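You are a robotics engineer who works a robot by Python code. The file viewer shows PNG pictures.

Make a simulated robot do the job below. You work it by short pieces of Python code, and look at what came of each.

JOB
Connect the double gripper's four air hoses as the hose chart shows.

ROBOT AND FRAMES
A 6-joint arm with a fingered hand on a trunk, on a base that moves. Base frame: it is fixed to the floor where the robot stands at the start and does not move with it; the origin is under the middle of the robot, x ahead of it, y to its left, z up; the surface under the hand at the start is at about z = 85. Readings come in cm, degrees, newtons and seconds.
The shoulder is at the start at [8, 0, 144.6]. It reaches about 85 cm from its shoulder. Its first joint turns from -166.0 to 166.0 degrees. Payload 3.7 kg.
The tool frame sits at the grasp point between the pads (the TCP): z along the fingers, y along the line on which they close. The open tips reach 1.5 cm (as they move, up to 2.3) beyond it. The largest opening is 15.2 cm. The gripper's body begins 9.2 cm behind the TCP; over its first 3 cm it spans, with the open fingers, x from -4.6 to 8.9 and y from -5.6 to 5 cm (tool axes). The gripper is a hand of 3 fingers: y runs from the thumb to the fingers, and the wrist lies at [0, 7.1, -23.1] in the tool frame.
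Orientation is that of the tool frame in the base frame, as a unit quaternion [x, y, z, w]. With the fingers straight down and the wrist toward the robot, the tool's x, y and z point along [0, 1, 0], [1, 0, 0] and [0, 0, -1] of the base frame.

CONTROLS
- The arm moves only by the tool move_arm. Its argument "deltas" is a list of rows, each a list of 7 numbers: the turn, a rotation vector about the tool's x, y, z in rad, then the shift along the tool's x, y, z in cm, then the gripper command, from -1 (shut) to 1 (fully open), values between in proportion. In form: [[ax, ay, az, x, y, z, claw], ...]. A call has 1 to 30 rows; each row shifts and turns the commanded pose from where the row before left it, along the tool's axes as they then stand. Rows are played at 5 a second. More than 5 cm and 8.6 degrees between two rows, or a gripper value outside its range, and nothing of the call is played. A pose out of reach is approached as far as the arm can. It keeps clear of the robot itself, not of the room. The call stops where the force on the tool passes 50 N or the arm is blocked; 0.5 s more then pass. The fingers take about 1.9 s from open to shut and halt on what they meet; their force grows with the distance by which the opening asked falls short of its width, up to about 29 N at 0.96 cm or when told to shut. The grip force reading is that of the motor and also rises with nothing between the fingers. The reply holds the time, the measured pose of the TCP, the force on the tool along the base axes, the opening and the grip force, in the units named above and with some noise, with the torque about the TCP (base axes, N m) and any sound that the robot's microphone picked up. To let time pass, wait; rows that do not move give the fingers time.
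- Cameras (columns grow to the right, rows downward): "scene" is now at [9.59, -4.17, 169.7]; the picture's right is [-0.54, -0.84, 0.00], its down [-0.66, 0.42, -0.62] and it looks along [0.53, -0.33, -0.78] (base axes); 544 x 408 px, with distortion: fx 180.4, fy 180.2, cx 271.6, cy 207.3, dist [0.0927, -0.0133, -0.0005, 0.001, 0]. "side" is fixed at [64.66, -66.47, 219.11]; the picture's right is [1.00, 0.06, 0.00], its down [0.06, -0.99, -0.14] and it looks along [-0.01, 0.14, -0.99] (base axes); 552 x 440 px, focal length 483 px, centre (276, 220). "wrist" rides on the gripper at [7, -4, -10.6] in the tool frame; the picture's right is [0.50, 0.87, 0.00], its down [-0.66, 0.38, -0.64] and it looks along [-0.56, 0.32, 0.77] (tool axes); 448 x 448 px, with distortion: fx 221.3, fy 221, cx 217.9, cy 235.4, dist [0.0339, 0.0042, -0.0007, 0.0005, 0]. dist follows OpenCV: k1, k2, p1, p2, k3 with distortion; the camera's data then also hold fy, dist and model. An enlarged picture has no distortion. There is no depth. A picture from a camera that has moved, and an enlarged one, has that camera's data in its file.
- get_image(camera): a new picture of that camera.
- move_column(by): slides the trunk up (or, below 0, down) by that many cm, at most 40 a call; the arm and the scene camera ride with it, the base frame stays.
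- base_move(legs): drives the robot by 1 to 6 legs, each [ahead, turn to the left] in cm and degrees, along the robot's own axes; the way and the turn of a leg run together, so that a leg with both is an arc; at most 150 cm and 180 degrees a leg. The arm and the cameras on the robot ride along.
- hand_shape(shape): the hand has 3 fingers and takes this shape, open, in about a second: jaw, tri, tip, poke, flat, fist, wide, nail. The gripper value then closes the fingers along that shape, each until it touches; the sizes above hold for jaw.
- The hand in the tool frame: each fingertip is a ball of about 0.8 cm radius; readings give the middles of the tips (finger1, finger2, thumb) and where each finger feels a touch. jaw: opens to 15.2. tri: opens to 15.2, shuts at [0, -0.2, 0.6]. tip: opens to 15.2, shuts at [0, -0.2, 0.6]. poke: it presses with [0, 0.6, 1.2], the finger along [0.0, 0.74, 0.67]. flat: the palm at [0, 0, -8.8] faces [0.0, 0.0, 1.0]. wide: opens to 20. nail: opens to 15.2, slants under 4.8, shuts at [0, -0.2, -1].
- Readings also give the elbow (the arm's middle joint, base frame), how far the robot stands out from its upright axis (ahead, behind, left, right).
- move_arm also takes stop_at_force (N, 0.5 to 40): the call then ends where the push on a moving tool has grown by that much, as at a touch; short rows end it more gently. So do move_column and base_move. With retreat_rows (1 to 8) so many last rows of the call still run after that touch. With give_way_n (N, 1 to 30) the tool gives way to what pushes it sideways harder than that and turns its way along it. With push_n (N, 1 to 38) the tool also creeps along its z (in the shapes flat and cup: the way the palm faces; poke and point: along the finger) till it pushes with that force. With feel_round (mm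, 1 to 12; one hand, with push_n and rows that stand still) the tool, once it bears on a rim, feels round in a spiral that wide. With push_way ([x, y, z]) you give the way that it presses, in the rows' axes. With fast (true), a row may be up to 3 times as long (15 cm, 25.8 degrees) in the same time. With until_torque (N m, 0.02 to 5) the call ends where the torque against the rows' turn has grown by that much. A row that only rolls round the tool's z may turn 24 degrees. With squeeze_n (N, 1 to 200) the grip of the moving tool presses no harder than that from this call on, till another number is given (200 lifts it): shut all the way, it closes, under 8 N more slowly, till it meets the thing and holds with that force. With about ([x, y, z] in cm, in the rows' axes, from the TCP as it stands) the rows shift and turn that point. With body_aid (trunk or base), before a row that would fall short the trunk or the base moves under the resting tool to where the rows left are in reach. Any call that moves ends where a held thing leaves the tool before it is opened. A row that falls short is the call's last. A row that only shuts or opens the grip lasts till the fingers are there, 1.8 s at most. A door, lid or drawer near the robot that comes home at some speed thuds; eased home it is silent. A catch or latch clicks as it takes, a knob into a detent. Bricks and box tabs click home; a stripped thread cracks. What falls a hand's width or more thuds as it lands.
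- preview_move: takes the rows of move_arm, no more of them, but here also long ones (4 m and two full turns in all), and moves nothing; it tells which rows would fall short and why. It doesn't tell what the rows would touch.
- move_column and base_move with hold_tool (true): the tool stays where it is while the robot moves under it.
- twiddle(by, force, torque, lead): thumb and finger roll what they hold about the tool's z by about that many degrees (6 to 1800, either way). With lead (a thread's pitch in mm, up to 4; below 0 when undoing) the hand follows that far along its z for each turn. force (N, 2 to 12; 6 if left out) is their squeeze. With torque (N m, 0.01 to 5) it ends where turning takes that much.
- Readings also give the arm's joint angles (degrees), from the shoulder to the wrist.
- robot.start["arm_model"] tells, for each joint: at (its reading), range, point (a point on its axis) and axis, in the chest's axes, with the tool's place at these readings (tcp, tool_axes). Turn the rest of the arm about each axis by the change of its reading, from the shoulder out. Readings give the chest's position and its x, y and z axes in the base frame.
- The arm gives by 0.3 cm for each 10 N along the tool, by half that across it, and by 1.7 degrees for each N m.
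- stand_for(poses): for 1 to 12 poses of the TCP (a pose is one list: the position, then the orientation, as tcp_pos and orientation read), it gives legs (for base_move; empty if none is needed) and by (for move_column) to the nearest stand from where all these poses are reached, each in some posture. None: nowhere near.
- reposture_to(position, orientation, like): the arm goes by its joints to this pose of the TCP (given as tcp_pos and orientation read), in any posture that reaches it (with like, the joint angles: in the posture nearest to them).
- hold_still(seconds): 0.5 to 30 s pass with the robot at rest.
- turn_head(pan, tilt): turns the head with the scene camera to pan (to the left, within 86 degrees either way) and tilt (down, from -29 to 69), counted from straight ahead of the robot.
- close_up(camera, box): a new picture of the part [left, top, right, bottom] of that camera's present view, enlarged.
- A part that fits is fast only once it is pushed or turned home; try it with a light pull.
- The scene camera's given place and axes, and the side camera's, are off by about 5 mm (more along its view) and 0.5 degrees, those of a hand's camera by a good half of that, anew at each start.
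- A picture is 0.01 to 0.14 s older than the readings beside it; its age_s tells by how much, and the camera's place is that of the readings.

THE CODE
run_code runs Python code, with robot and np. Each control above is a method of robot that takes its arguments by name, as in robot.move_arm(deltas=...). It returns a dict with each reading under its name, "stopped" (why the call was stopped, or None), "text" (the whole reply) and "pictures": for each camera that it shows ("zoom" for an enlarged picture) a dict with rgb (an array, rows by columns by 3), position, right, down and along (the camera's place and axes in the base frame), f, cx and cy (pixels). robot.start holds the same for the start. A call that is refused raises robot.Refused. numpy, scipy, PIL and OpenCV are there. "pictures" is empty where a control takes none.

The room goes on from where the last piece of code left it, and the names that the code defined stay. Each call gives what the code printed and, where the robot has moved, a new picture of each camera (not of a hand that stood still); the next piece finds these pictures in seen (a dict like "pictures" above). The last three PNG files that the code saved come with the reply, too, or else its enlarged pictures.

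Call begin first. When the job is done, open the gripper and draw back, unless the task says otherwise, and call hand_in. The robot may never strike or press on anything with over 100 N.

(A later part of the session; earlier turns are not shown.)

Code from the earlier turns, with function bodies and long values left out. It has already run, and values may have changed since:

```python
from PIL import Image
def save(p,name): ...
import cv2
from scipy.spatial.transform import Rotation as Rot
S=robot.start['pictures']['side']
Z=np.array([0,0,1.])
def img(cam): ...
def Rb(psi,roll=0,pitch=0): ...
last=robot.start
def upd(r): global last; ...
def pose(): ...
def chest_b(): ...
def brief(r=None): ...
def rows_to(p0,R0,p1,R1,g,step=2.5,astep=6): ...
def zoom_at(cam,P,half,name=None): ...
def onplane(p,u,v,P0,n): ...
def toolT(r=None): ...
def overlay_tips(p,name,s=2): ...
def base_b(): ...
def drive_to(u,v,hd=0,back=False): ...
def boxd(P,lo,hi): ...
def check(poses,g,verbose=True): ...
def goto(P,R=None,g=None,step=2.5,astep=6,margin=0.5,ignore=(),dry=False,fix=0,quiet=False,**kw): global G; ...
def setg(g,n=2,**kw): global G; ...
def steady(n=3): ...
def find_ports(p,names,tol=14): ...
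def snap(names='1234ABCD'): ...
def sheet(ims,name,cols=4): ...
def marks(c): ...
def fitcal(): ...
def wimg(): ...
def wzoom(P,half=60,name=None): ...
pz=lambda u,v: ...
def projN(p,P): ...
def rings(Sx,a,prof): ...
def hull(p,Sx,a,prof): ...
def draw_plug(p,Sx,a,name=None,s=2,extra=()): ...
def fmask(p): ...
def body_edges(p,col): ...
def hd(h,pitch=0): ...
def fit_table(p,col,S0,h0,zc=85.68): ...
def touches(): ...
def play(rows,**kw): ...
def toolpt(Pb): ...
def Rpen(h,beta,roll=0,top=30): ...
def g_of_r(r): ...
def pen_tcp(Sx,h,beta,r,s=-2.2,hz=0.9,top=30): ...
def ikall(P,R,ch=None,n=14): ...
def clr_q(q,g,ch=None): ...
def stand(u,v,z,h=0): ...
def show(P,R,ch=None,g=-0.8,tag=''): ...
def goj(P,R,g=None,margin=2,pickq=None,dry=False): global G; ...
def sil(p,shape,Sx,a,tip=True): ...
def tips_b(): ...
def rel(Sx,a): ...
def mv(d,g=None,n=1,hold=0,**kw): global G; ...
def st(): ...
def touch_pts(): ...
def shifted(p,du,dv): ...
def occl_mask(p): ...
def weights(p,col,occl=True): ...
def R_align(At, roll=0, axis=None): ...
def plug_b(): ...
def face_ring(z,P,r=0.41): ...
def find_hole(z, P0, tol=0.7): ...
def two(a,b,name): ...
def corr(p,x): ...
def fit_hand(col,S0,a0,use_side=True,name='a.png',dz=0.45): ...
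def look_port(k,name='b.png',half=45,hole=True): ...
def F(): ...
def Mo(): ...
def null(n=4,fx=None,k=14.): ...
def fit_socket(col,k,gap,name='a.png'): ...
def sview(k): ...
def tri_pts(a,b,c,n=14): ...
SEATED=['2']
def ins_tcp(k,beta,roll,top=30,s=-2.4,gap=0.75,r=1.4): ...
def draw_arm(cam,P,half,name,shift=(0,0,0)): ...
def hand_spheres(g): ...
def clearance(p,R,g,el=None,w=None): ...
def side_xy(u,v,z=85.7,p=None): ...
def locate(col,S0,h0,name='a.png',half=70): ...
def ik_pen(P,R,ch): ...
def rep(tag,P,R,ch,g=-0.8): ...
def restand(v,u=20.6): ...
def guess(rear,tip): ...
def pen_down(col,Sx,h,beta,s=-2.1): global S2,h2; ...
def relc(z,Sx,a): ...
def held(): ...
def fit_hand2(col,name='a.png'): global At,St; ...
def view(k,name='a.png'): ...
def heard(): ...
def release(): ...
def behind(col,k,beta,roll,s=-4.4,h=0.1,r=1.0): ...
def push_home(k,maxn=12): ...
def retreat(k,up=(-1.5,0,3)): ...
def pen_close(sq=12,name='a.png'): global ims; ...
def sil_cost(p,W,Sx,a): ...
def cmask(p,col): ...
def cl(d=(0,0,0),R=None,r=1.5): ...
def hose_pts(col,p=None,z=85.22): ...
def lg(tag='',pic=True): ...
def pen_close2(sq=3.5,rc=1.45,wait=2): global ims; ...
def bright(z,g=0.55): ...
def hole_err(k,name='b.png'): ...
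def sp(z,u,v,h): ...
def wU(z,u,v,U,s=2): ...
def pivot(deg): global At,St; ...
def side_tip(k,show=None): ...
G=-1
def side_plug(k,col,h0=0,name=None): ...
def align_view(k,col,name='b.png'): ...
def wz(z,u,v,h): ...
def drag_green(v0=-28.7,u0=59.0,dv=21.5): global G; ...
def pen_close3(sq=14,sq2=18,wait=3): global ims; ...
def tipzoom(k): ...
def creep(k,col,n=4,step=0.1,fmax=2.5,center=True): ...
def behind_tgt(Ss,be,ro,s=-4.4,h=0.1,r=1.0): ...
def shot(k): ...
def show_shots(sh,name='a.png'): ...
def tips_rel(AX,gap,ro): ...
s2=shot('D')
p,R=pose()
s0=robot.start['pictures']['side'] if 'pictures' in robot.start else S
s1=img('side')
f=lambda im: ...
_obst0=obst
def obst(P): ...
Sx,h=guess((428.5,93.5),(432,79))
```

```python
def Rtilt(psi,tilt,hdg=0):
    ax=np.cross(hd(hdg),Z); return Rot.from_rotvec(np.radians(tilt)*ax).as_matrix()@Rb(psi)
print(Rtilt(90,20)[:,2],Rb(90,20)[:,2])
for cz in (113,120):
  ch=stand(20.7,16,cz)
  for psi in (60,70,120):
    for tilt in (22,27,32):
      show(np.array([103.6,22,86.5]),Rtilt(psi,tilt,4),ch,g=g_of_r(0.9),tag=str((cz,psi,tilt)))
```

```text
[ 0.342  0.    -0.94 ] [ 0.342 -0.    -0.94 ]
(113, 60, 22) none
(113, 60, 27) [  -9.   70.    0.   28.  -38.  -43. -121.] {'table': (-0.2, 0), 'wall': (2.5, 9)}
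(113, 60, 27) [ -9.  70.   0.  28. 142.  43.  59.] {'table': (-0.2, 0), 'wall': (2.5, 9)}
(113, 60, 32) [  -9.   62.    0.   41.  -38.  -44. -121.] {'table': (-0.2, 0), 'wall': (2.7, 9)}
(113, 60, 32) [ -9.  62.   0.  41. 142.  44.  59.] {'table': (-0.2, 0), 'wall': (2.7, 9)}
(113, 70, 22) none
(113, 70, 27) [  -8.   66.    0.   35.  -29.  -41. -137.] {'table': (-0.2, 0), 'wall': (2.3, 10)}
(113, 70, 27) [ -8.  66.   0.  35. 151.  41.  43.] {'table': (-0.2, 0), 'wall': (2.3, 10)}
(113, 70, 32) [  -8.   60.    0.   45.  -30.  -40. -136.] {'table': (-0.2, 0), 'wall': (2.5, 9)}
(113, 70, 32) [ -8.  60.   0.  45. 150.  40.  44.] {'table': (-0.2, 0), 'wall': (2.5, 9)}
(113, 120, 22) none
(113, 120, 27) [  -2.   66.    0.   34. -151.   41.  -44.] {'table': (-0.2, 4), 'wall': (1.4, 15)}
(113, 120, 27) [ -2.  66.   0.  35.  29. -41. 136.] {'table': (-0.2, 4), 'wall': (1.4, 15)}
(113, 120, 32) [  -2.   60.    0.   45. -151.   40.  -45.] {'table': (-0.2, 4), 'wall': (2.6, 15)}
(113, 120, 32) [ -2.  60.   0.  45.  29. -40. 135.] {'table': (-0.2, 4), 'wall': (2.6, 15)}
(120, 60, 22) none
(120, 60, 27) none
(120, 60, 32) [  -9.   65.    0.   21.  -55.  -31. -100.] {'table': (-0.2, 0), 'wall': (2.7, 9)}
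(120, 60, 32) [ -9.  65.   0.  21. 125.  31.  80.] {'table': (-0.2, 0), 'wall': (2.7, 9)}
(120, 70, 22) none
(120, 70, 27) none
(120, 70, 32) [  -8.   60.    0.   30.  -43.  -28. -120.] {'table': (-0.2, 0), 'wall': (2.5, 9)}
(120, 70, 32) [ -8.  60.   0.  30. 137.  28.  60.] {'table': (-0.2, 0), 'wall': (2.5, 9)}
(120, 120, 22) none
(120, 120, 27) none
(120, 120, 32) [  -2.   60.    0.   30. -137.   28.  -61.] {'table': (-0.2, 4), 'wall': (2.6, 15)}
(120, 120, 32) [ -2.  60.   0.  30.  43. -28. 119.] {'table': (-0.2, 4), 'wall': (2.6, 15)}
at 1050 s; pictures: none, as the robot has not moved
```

```python
goj(None,None,pickq=[-10,35,0,105,0,-90,90],g=g_of_r(1.0),dry=True)
goj(None,None,pickq=[-10,35,0,105,0,-90,90],g=g_of_r(1.0))
restand(16)
```

```text
goj [-10.  35.   0. 105.   0. -90.  90.] {'valve': (5.2, 9)}
  goj [-10.  35.   0. 105.   0. -90.  90.] {'valve': (5.2, 9)}
t 1053.2 tcp [ 88.146  -1.946 111.2  ] psi -169.9 z [ 0.69  -0.529 -0.494] F [ 0.471 -0.167  0.   ] open 0.32 grip 0.2 q [-10.2, 35.2, 0.0, 105.1, -0.2, -90.5, 90.1]  
   > joints allow a turn about the tool's z of: [70.0, -40.0]
[[0, 89.95517465603854], [19.0798126034124, 0], [0, -90.05517465603853]]
(array([17.233, 15.862]), np.float64(1.1000000000000014)) None
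t 1064.0 tcp [ 84.892  18.052 111.1  ] psi -169.0 z [ 0.697 -0.52  -0.494] F [0.227 0.28  0.2  ] open 0.32 grip 0.1 q [-10.3, 35.2, 0.0, 105.0, -0.3, -90.4, 90.0]  
(array([20.52 , 15.598]), np.float64(-0.5)) None
at 1066 s; pictures: scene, wrist, side
```

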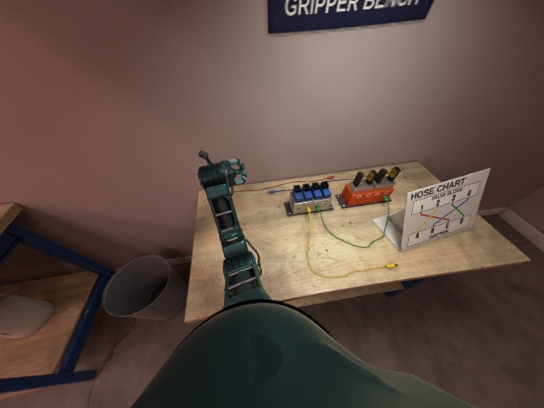

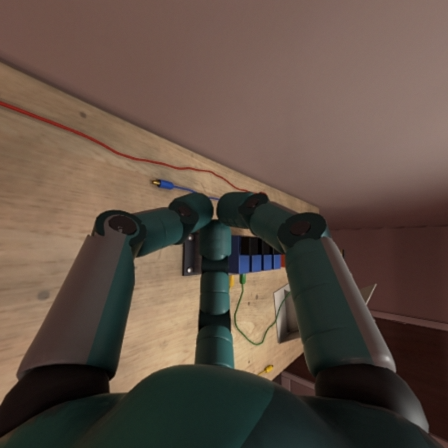

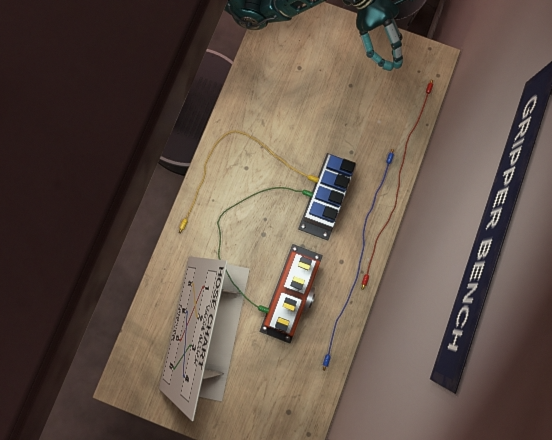

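```python
from PIL import Image
s=img('side'); Image.fromarray(cv2.resize(s['rgb'],None,fx=2.5,fy=2.5,interpolation=cv2.INTER_CUBIC)).save('a.png')
s=img('scene'); Image.fromarray(cv2.resize(s['rgb'],None,fx=2.5,fy=2.5,interpolation=cv2.INTER_CUBIC)).save('b.png')
brief()
```

```text
t 1065.8 tcp [ 88.22   16.648 111.05 ] psi -170.0 z [ 0.688 -0.534 -0.491] F [-0.244  0.448 -0.6  ] open 0.32 grip 0.2 q [-10.3, 35.2, 0.0, 105.0, -0.3, -90.4, 90.0]
at 1066 s; pictures: a.png, b.png
```

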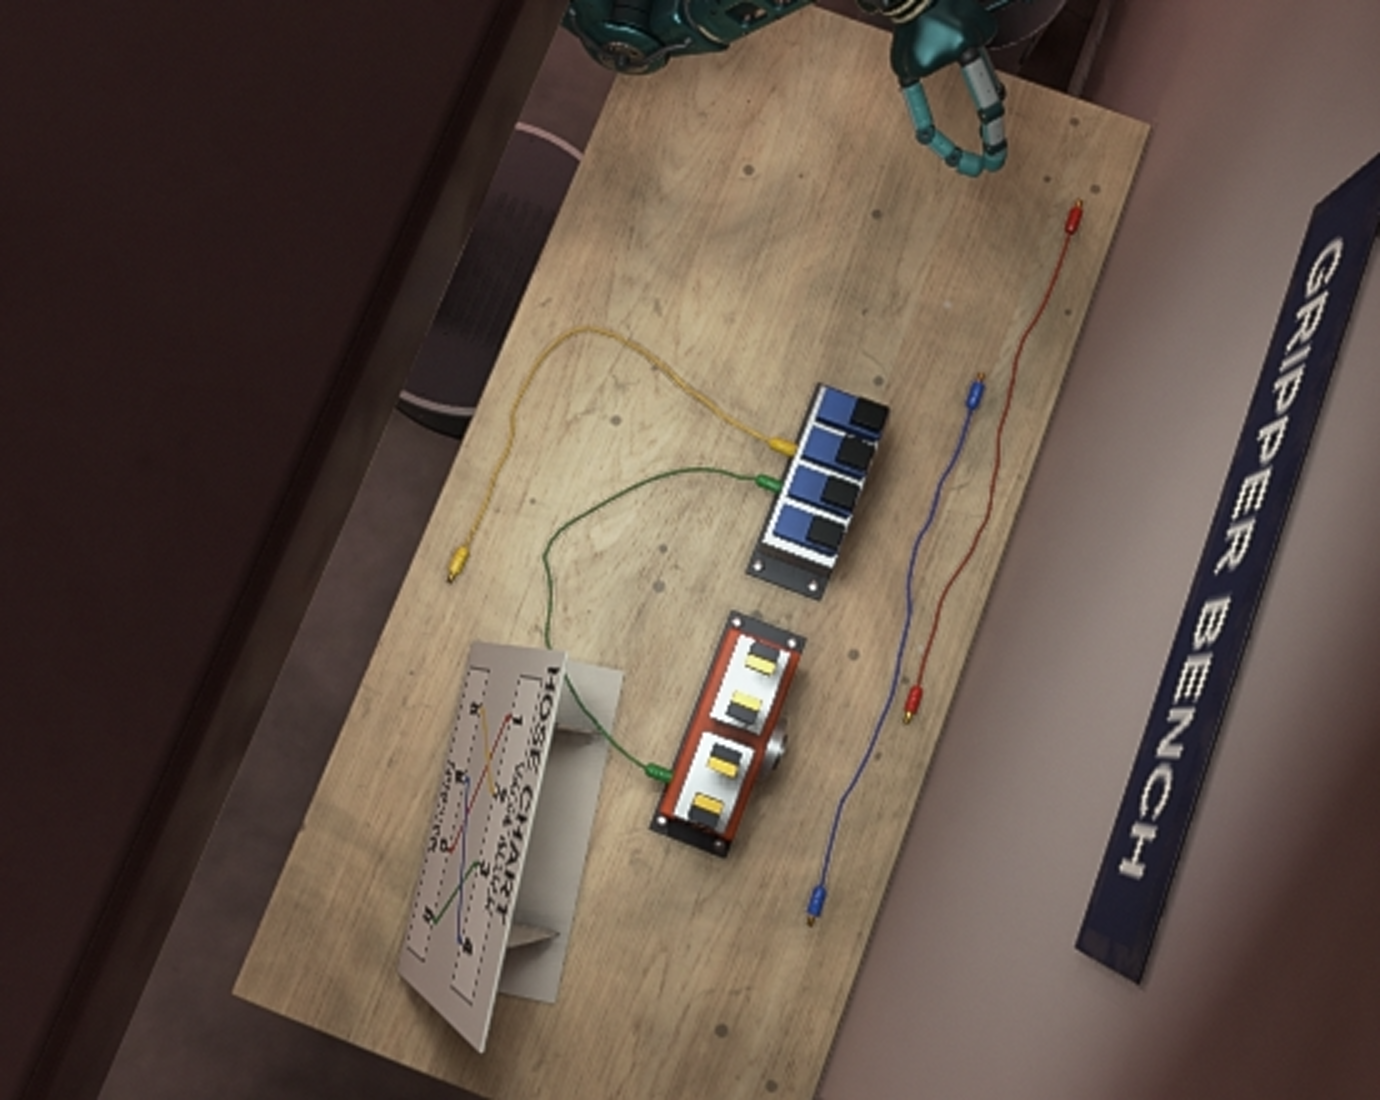

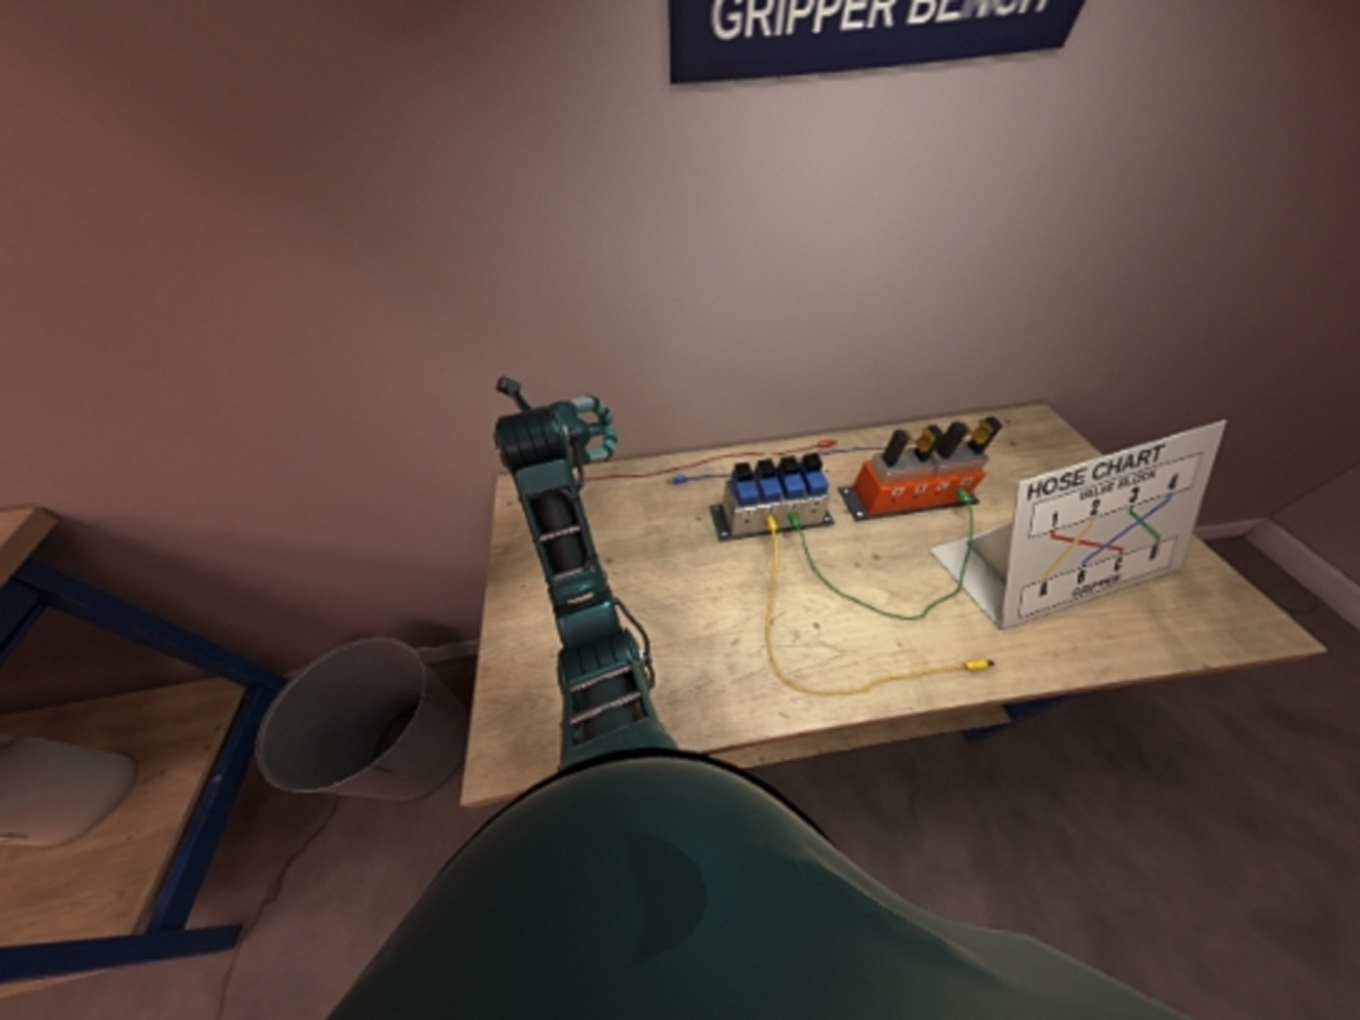

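```python
NOTIP=False
goj(None,None,pickq=[-10,50,0,95,-10,-95,-165])
print(chest_b(),base_b())
S=img('side')
print(side_xy(1078/2.5,203/2.5),side_xy(1072/2.5,233/2.5),[side_xy(u/2.5,v/2.5,85.2).round(1).tolist() for u,v in [(1062,260),(1050,288),(1035,320),(1020,352)]])
ch=stand(20.5,15.6,113,-0.5)
for P,R in [([103.6,22,86.5],Rtilt(74,28,4)),([103.6,22,90],Rtilt(74,28,4)),([91,22,86.3],Rtilt(80,10,4)),([85,20,105],Rtilt(80,10,4))]:
    show(np.array(P,float),R,ch,-1,str(P))
```

```text
goj [ -10.   50.    0.   95.  -10.  -95. -165.] {}
t 1075.4 tcp [ 85.492  24.062 112.28 ] psi 82.1 z [ 0.192  0.077 -0.978] F [0.042 0.537 0.   ] open 0.32 grip 0.1 q [-9.8, 49.9, 0.0, 95.0, -9.7, -94.8, -165.0]  
   > joints allow a turn about the tool's z of: [60.0, -10.0]
(array([ 20.604,  15.666, 133.55 ]), array([[ 1.   ,  0.003,  0.   ],
       [-0.003,  1.   ,  0.   ],
       [-0.   , -0.   ,  1.   ]])) (array([20.51 , 15.595]), np.float64(-0.5))
[102.72   27.534  85.7  ] [103.203  23.804  85.7  ] [[103.2, 20.5, 85.2], [103.0, 16.8, 85.2], [102.6, 12.6, 85.2], [102.1, 8.3, 85.2]]
[103.6, 22, 86.5] [  -8.   65.    0.   36.  -26.  -39. -142.] {'table': (-0.1, 0), 'wall': (2.3, 10)}
[103.6, 22, 86.5] [ -8.  65.   0.  36. 154.  39.  38.] {'table': (-0.1, 0), 'wall': (2.3, 10)}
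[103.6, 22, 90] [  -8.   67.    0.   40.  -23.  -44. -146.] {'table': (3.4, 0), 'wall': (2.3, 10)}
[103.6, 22, 90] [ -8.  67.   0.  40. 157.  44.  34.] {'table': (3.4, 0), 'wall': (2.3, 10)}
[91, 22, 86.3] [  -9.   52.    0.   75.  -12.  -79. -164.] {'table': (-0.2, 0)}
[85, 20, 105] [  -7.   68.    0.   90.  -12. -109. -171.] {}
at 1075 s; pictures: scene, wrist, side
```

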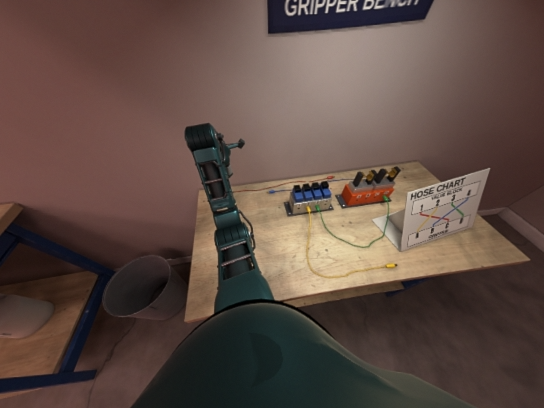

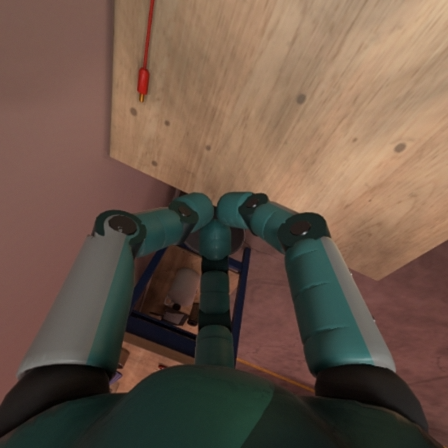

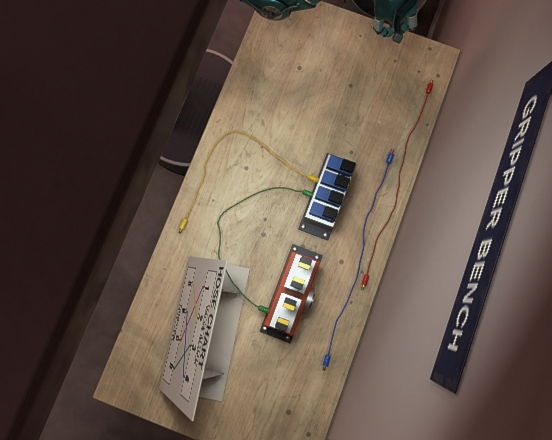

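```python
upd(robot.move_column(by=-12)); brief()
p,R=pose(); goto(p+[0,0,5],quiet=True)
upd(robot.move_column(by=-8.5)); brief(); print(chest_b()[0])
goto([98,23,92],Rtilt(76,22,4))
Sr,hr=locate('r',np.array([102.3,27.3,85.68]),95,'a.png')
H=hose_pts('r'); 
for v in (22,20,18,15,12):
    s=H[(abs(H[:,1]-v)<0.5)&(H[:,0]>98)&(H[:,0]<108)]
    if len(s): print(v,np.median(s,0).round(2),len(s))
```

```text
t 1077.5 tcp [ 85.589  24.155 100.38 ] psi 82.1 z [ 0.194  0.077 -0.978] F [ 0.257  0.185 -1.1  ] open 0.32 grip 0.1 q [-9.8, 50.1, 0.0, 95.0, -9.7, -94.8, -165.0]  
t 1079.9 tcp [85.648 24.1   96.98 ] psi 82.1 z [ 0.194  0.077 -0.978] F [-0.531  0.358 -0.4  ] open 0.32 grip 0.0 q [-9.8, 56.6, 0.0, 93.9, -9.9, -100.2, -165.9]  
[ 20.585  15.827 112.94 ]
  check: ikerr 0.00 qend [  -9.   60.    0.   64.  -17.  -65. -156.] {'table': (5.4, 0)}
t 1081.5 tcp [98.    22.878 91.63 ] psi 77.2 z [ 0.373  0.023 -0.928] F [ 0.185 -0.257  0.4  ] open 0.32 grip 0.0 q [-9.0, 60.3, 0.0, 63.1, -17.7, -64.6, -155.9]  
   > joints allow a turn about the tool's z of: [60.0, -10.0]
plug shoulder [100.284  27.277  85.68 ] heading 148.6 fill 0.20
22 [102.58  21.99  85.22] 48
20 [102.55  19.97  85.22] 62
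18 [102.51  17.99  85.22] 79
15 [102.26  14.97  85.22] 134
at 1082 s; pictures: scene, wrist, side, a.png
```

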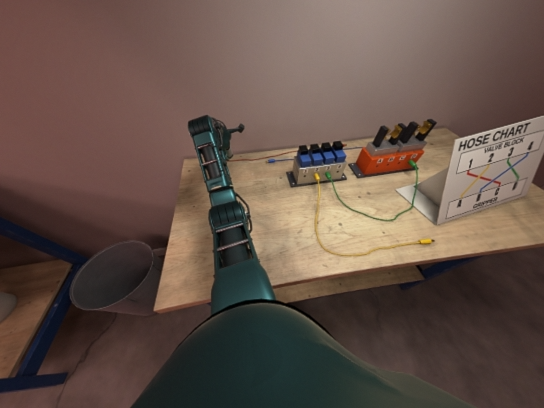

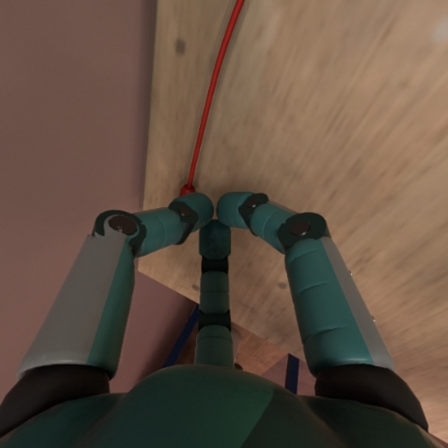

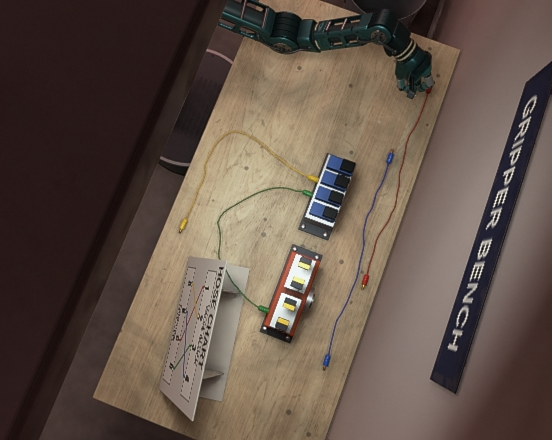

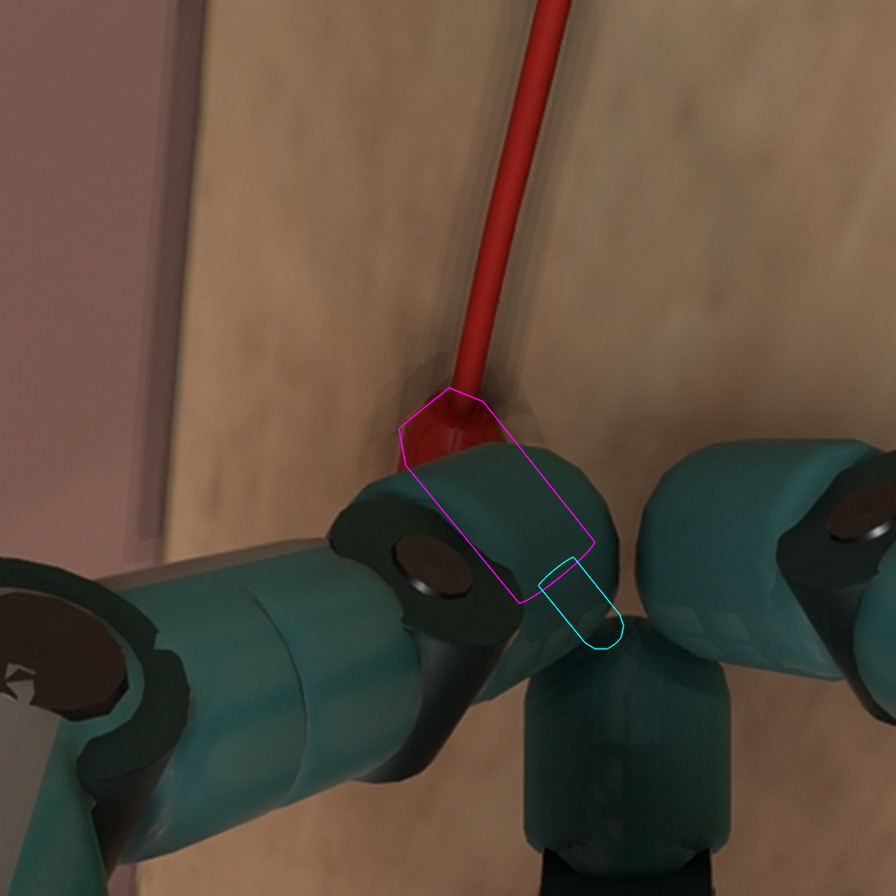

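```python
Rk=Rtilt(76,28,4)
goto([103.6,20.5,89],Rk,g=-0.97,step=1.5,ignore=('table',))
goto([103.6,20.5,87.6],Rk,step=1,ignore=('table',),quiet=True)
mv([0,0,-1.6],n=12,stop_at_force=2.5); print(last['stopped'],pose()[0],F(),touch_pts())
steady(1); w=wimg(); H=hose_pts('r',w); print(np.median(H[abs(H[:,1]-17)<1],0))
wzoom(pose()[0],90,'a.png');
```

```text
check: ikerr 0.00 qend [  -6.   65.    0.   43.  -19.  -43. -151.] {'table': (2.3, 0), 'wall': (2.2, 10)}
t 1083.4 tcp [103.581  20.563  89.13 ] psi 78.0 z [ 0.467  0.034 -0.884] F [-0.764 -0.238  0.5  ] open 0.0 grip 9.9 q [-5.9, 65.3, 0.0, 42.3, -19.4, -42.9, -150.9]  
   > joints allow a turn about the tool's z of: [30.0, -10.0]
stopped in row 10: the force on the tool changed by as much as was asked; the commanded pose now lies on the row's line, as far along as the tool got [103.464  20.568  86.87 ] [-0.072 -0.441  1.   ] [None, None, None]
[102.52   16.933  85.22 ]
at 1087 s; pictures: scene, wrist, side, a.png
```

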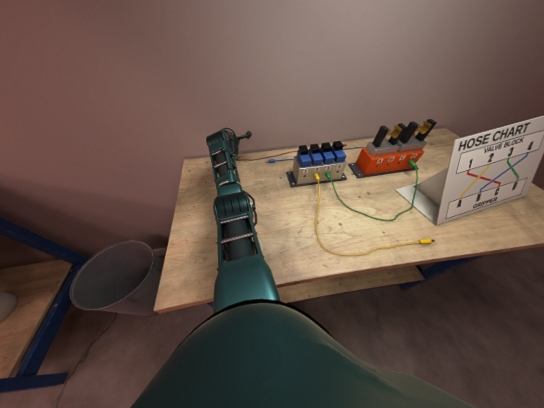

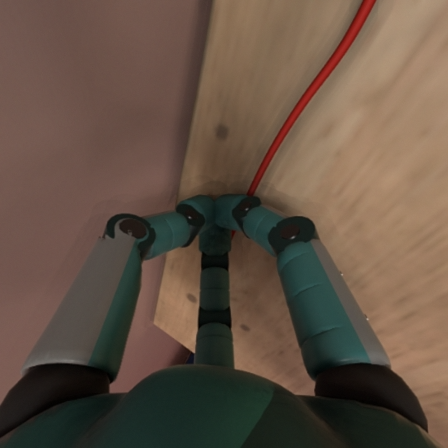

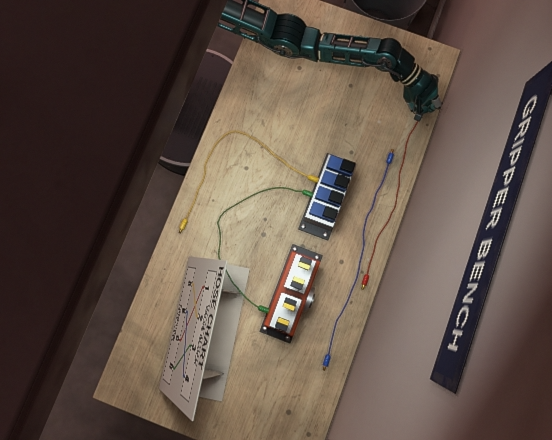

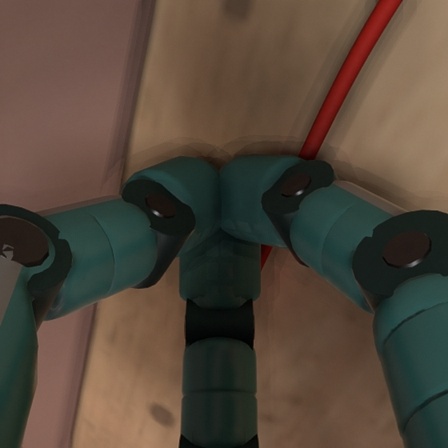

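```python
p,R=pose(); P=np.array([97,20.5,p[2]]); goto(P,R,dry=True)
upd(robot.move_arm(deltas=rows_to(p,R,P,R,G,0.6,2)[0],push_n=2,push_way=[float(x) for x in R.T@[0,0,-1]])); print(pose()[0],F(),last['stopped'])
zoom_at('side',[98,18,86],60,'a.png');
```

```text
check: ikerr 0.00 qend [  -6.   49.    0.   74.  -16.  -57. -156.] {'table': (0.2, 0), 'wall': (4.5, 10)}
[96.96  20.365 86.74 ] [1.557 0.38  2.2  ] None
at 1090 s; pictures: scene, wrist, side, a.png
```

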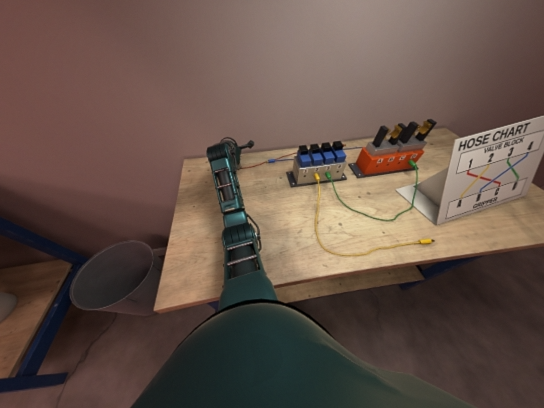

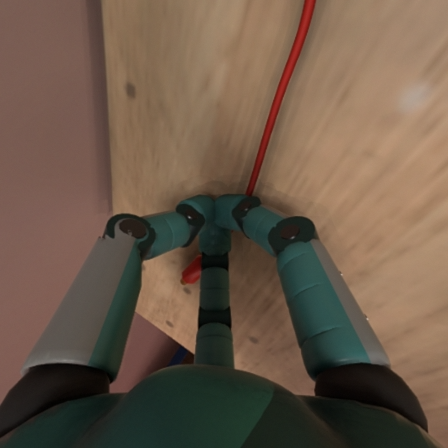

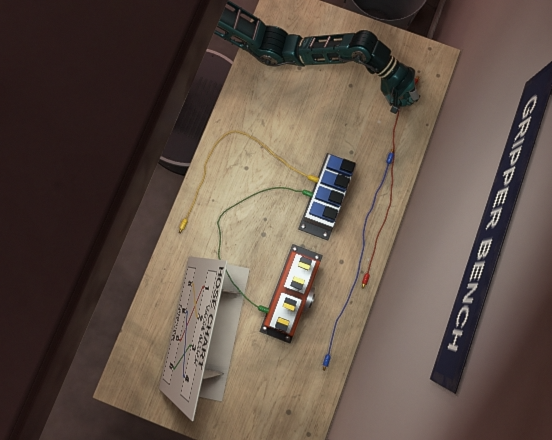

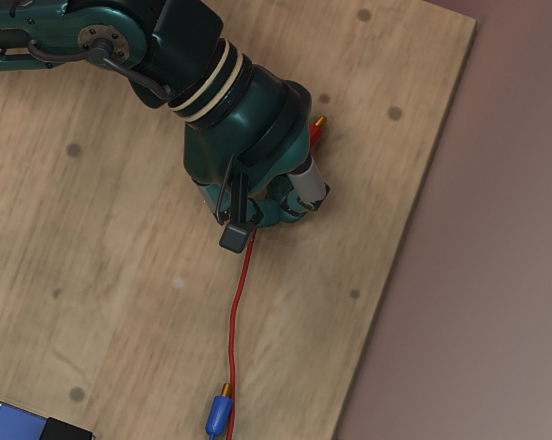

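```python
p,R=pose(); P=np.array([89.5,21,p[2]]); goto(P,R,dry=True)
upd(robot.move_arm(deltas=rows_to(p,R,P,R,G,0.6,2)[0],push_n=2,push_way=[float(x) for x in R.T@[0,0,-1]])); print(pose()[0],F(),last['stopped'])
mv([0,0,5],n=5); goto([86,22,95],Rtilt(76,8,4),g=g_of_r(2.75))
zoom_at('side',[92,14,86],70,'a.png');
```

```text
check: ikerr 0.00 qend [  -8.   37.    0.   98.  -16.  -69. -159.] {'table': (-3.6, 22)}
[92.127 20.818 89.1  ] [-0.579 -0.495 -0.4  ] stopped in row 11: the arm was blocked (forearm on something outside); the commanded pose is now the measured one
  check: ikerr 0.00 qend [  -9.   57.    0.   89.  -15. -100. -165.] {'table': (2.3, 22)}
t 1095.7 tcp [85.84  22.002 94.93 ] psi 76.1 z [ 0.138  0.012 -0.99 ] F [ 0.524 -0.675  0.   ] open 3.72 grip 0.1 q [-9.5, 56.6, 0.0, 89.4, -15.6, -100.1, -164.9]  
   > joints allow a turn about the tool's z of: [60.0, -10.0]
   > hardest press of base, trunk or arm so far: 49 N
   > stops so far: 1
at 1096 s; hardest press of base, trunk or arm so far: 49 N; pictures: scene, wrist, side, a.png
```

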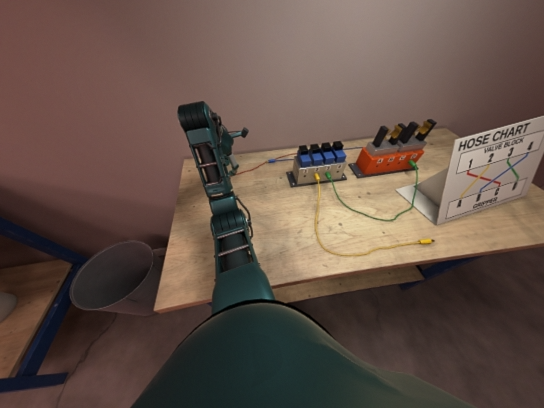

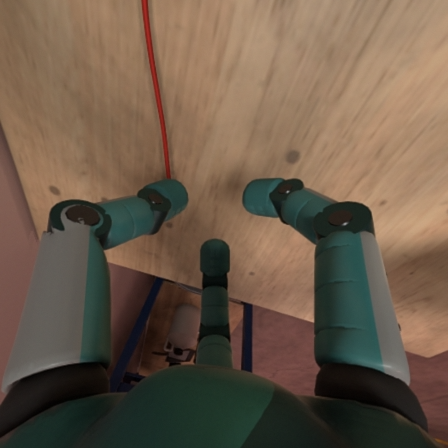

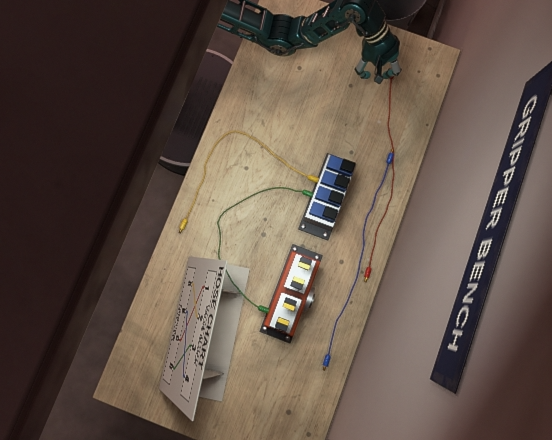

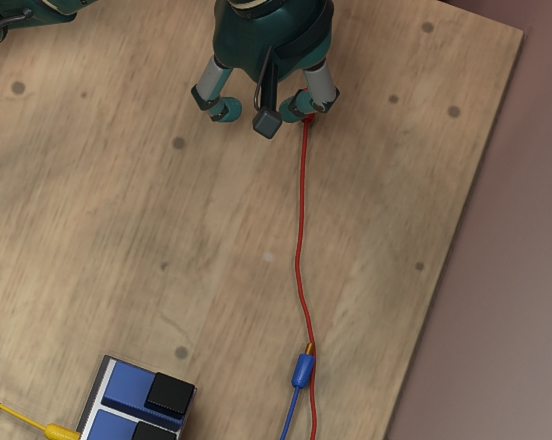

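```python
def clearance(p,R,g,el=None,w=None):
    Sx=hand_spheres(g); P=p+Sx[:,:3]@R.T; rad=Sx[:,3]; n=len(P)
    if el is not None:
        P=np.vstack([P]+[w+(el-w)*t for t in (0.15,0.3,0.45,0.6,0.8,1)]); rad=np.r_[rad,4.5,4.5,4.5,5,6,6.5]
    o=obst(P); out={k:(float((v-rad).min()),int((v-rad).argmin())) for k,v in o.items()}
    if el is not None:
        d=(o['table']-rad)[n:]; out['arm-table']=(float(d.min()),n+int(d.argmin()))
    return out
def pushto(P,R=None,step=0.6,n=2):
    p,R0=pose(); R=R0 if R is None else R
    rows,poses=rows_to(p,R0,np.array(P,float),R,G,step,2); e,mn=check(poses,G,True)
    bad=[(k,v) for k,v in mn.items() if v[0]<0.5 and k!='table']
    if e>0.6 or bad: raise RuntimeError('gate %s %s'%(e,bad))
    upd(robot.move_arm(deltas=rows,push_n=n,push_way=[float(x) for x in R0.T@[0,0,-1]])); print(pose()[0],F(),last['stopped'])
upd(robot.hand_shape(shape='nail')); G=1
mv([0,0,0],g_of_r(2.75),hold=5)
goto([90,24,92],Rtilt(80,8,4))
w=wimg(); save(w,'b.png'); H=hose_pts('r',w)
for v in (28,27,26,25,24,22,20,18,15,12):
    s=H[(abs(H[:,1]-v)<0.5)&(H[:,0]>85)&(H[:,0]<108)]
    if len(s): print(v,np.median(s,0).round(2),len(s))
```

```text
check: ikerr 0.00 qend [ -10.   58.    0.   76.  -13.  -88. -164.] {'table': (5.3, 0), 'arm-table': (5.8, 22)}
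t 1101.5 tcp [90.138 24.011 92.09 ] psi 79.9 z [ 0.144  0.006 -0.99 ] F [-0.919 -0.077  0.7  ] open 3.9 grip 0.1 q [-10.6, 58.7, 0.0, 75.3, -13.9, -87.7, -164.2]  
   > joints allow a turn about the tool's z of: [80.0, 0.0]
   > hardest press of base, trunk or arm so far: 49 N
   > stops so far: 1
28 [90.57 27.98 85.22] 132
27 [90.74 27.   85.22] 140
26 [90.94 26.14 85.22] 89
25 [91.24 24.98 85.22] 44
24 [91.53 24.01 85.22] 49
22 [92.06 21.99 85.22] 56
20 [92.66 19.95 85.22] 76
18 [93.31 17.99 85.22] 101
15 [94.18 15.13 85.22] 120
at 1101 s; hardest press of base, trunk or arm so far: 49 N; pictures: scene, wrist, side, b.png
```

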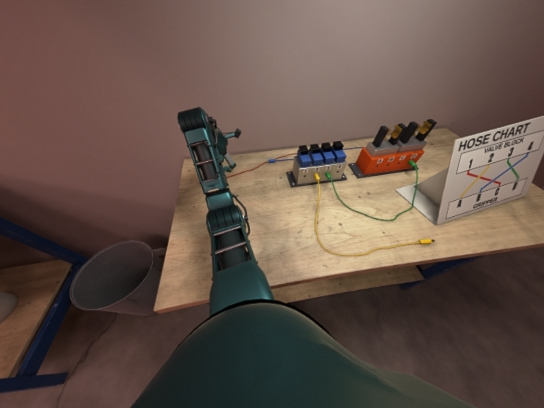

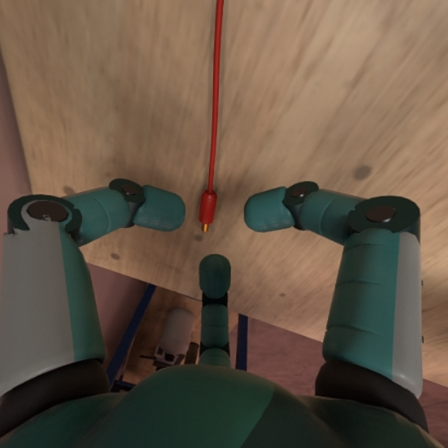

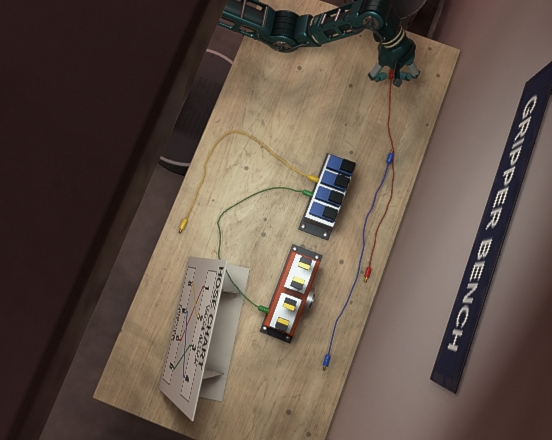

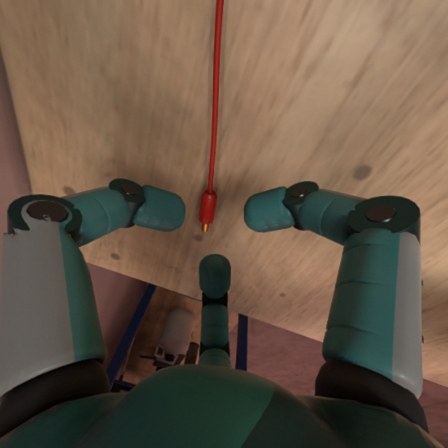

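```python
Sr,hr=locate('r',np.array([90.5,28.3,85.68]),103,'a.png')
C=Sr-1.5*hd(hr); print(C)
for t in (0,2,4):
    for dp in (-2,-10):
        show(C+[-0.3,0,-0.6],Rtilt(hr+dp,t,8),None,g_of_r(2.75),'%s %s'%(t,dp))
```

```text
plug shoulder [90.283 28.723 85.68 ] heading 102.2 fill 1.00
[90.598 27.257 85.68 ]
0 -2 none
0 -10 [ -12.   59.    0.   60.   -6.  -80. -172.] {'table': (-0.8, 0)}
2 -2 none
2 -10 [ -12.   57.    0.   64.   -6.  -79. -172.] {'table': (-0.8, 0)}
4 -2 none
4 -10 [ -12.   56.    0.   67.   -6.  -79. -172.] {'table': (-0.8, 0)}
at 1102 s; hardest press of base, trunk or arm so far: 49 N; pictures: scene, wrist, side, a.png
```

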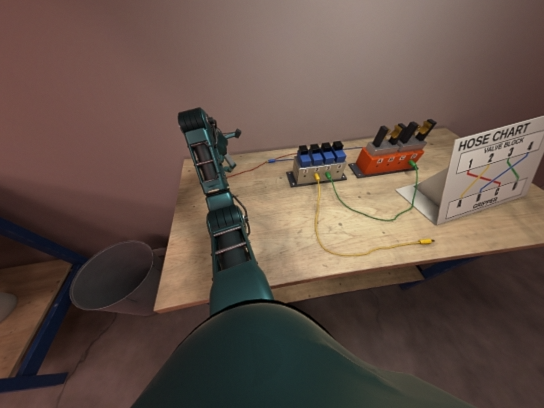

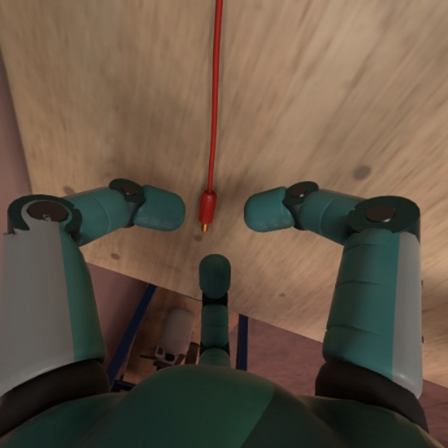

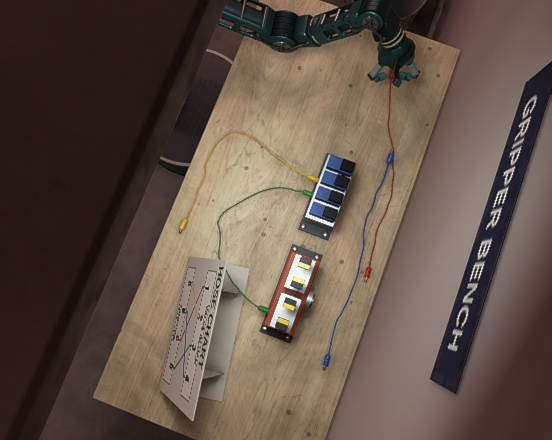

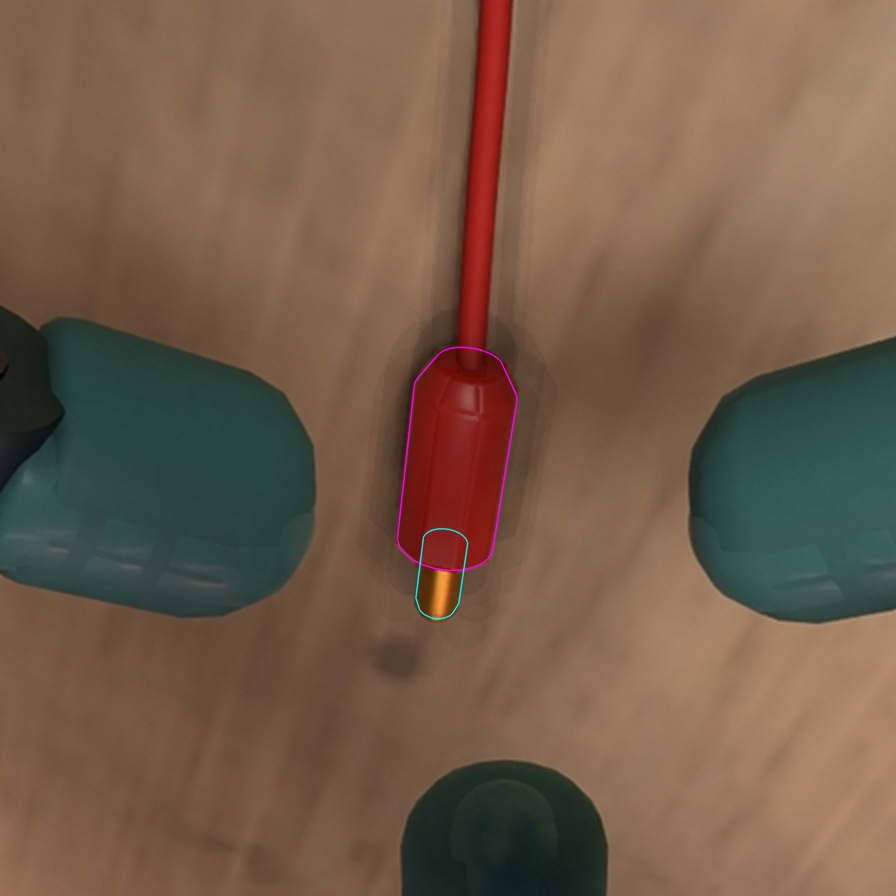

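```python
print([j['range'] for j in robot.start['arm_model']['joints']] if isinstance(robot.start['arm_model'],dict) and 'joints' in robot.start['arm_model'] else robot.start['arm_model'])
Rk=Rtilt(92.5,1,8)
goto(C+[-0.3,-0.05,2.6],Rk,ignore=('table',))
Sr,hr=locate('r',Sr,hr,'a.png'); C=Sr-1.5*hd(hr); p,R=wimg()['tool']
d=C+[-0.3,-0.05,0]-p; mv([d[0],d[1],-1.8],n=3,hold=1)
mv([0,0,-2.0],n=12,stop_at_force=3); print(last['stopped'] is not None,pose()[0],F(),last['fingertips'])
wzoom(C,70,'b.png');
```

```text
{'at': [-0.21, 50.25, 0.0, 24.91, 0.15, -115.17, 0.22], 'range': [[-164.0, 164.0], [-66.0, 124.0], [0.0, 0.0], [2.0, 147.0], [-164.0, 164.0], [-115.0, 55.0], [-172.0, 172.0]], 'point': [[7.99, 0.0, 9.83], [7.99, 0.0, 0.01], [15.87, 0.03, -6.54], [36.48, 0.1, -19.12], [43.68, 0.13, -24.65], [60.88, 0.19, -29.21], [56.38, 0.19, -34.57]], 'axis': [[0.0, 0.0, -1.0], [0.0036, -1.0, 0.0], [0.0, 0.0, 0.0], [0.0036, -1.0, 0.0], [0.9667, 0.0035, -0.256], [0.0029, -1.0, -0.0025], [-0.6427, 0.0, -0.7661]], 'slides': [False, False, False, False, False, False, False], 'tcp': [53.81, 0.19, -52.26], 'tool_axes': [[0.0, 1.0, -0.0001], [1.0, 0.0, 0.0001], [0.0001, -0.0001, -1.0]]}
  check: ikerr 0.16 qend [ -12.   61.    0.   63.   -6.  -83. -172.] {'table': (1.9, 0)}
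t 1103.0 tcp [90.3   27.256 88.09 ] psi 92.6 z [ 0.012  0.004 -1.   ] F [ 1.15  -1.003 -0.1  ] open 3.9 grip 0.0 q [-11.8, 61.5, 0.0, 61.6, -5.7, -82.7, -172.4]  
   > joints allow a turn about the tool's z of: [60.0, 0.0]
   > hardest press of base, trunk or arm so far: 49 N
   > stops so far: 1
plug shoulder [90.225 28.677 85.68 ] heading 102.3 fill 1.03
True [90.128 27.202 84.71 ] [0.859 0.268 0.8  ] [[2.41, 1.42, -1.0], [-2.47, 1.42, -0.99], [-0.01, -2.76, -1.01]]
at 1107 s; hardest press of base, trunk or arm so far: 49 N; pictures: scene, wrist, side, a.png, b.png
```

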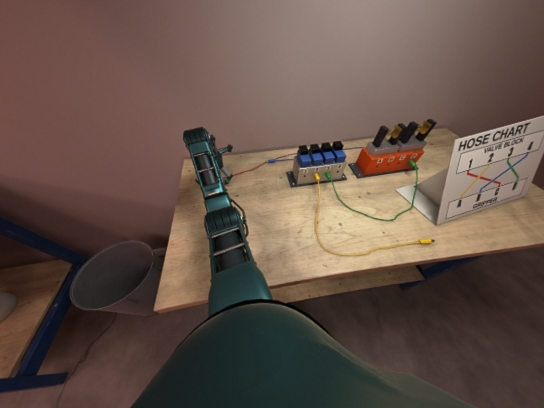

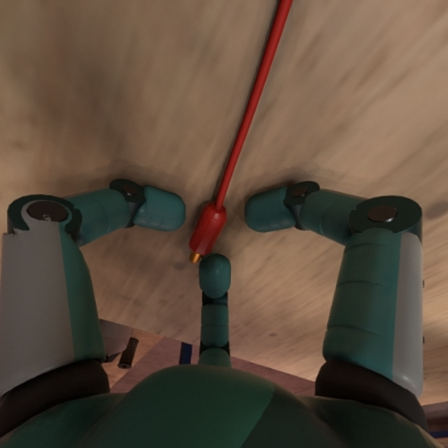

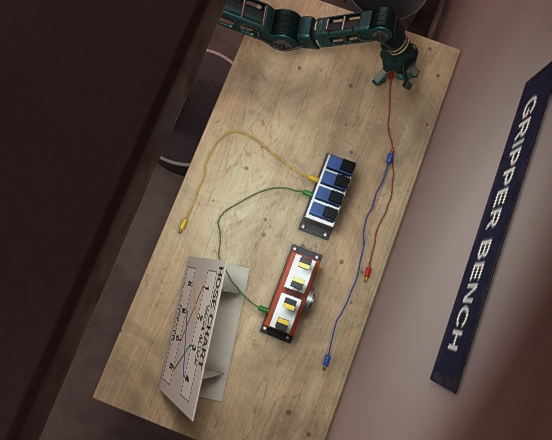

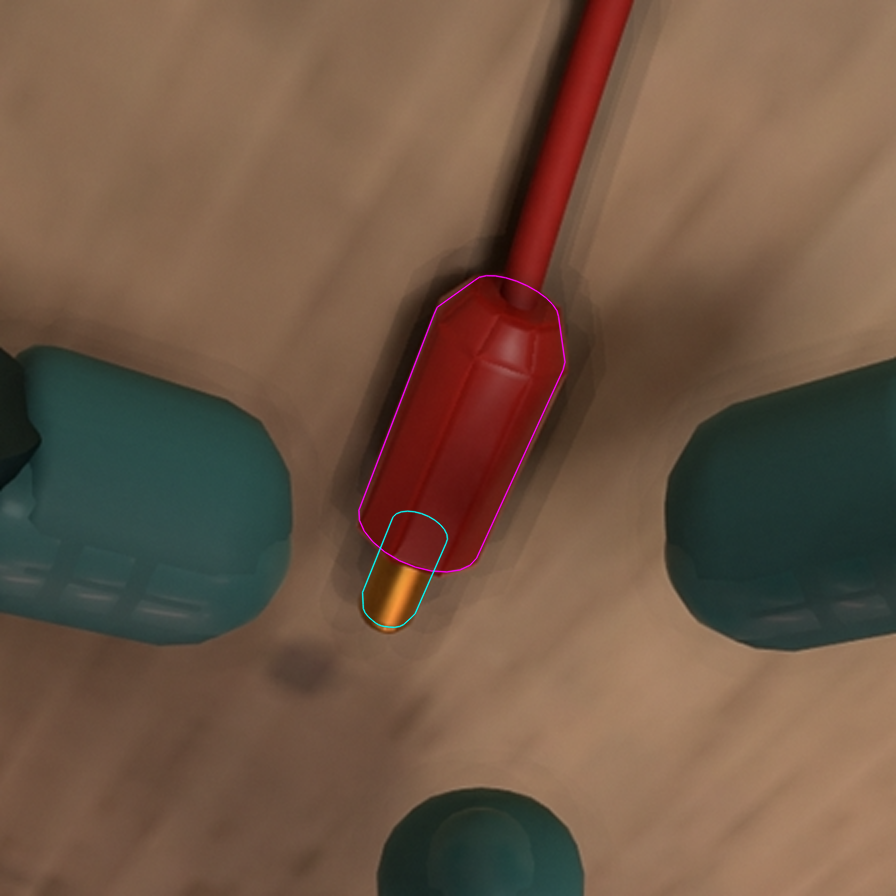

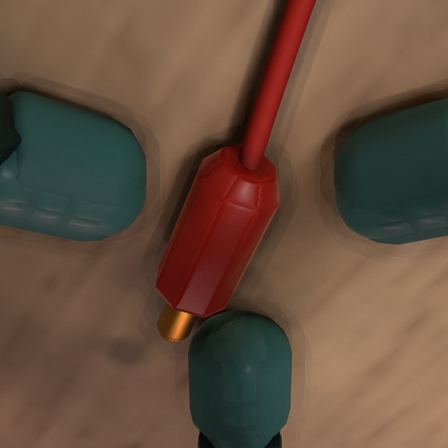

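```python
G=-1; upd(robot.move_arm(deltas=[[0,0,0,0,0,0,-1]]*6,squeeze_n=6,push_n=3)); ims=[]; lg('shut')
mv([0,0,2.4],n=3,hold=2); lg('up')
mv([0,0,0],hold=4,squeeze_n=12); lg('sq'); steady(3); lg()
sheet(ims,'a.png',4)
```

```text
shut r [1.36 1.68 1.8 ] z [-1.13 -1.15 -0.98] open 1.74 grip 6.1 F [0.1 0.4 2.3] [[1.13, 0.07, -1.01], [-1.08, 0.35, -0.94], [0.03, -1.26, -0.86]] sep 1.96 tipsep 3.02
up r [1.36 1.53 1.8 ] z [-1.13 -0.97 -0.98] open 1.67 grip 4.3 F [ 0.  -0.1 -0. ] [[1.11, 0.06, -1.1], [-1.01, 0.26, -0.98], [0.0, -1.17, -0.95]] sep 1.75 tipsep 2.90
sq r [1.25 1.45 1.65] z [-1.02 -1.1  -1.05] open 1.54 grip 8.4 F [-0.1 -0.  -0.2] [[0.95, 0.08, -0.99], [-0.89, 0.33, -1.03], [0.05, -1.19, -0.91]] sep 1.79 tipsep 2.68
 r [1.25 1.45 1.65] z [-1.02 -1.1  -1.05] open 1.54 grip 8.6 F [-0.5  0.4  0. ] [[1.03, 0.09, -0.97], [-0.88, 0.27, -0.95], [0.08, -1.11, -0.95]] sep 1.68 tipsep 2.68
at 1114 s; hardest press of base, trunk or arm so far: 49 N; pictures: scene, wrist, side, a.png
```

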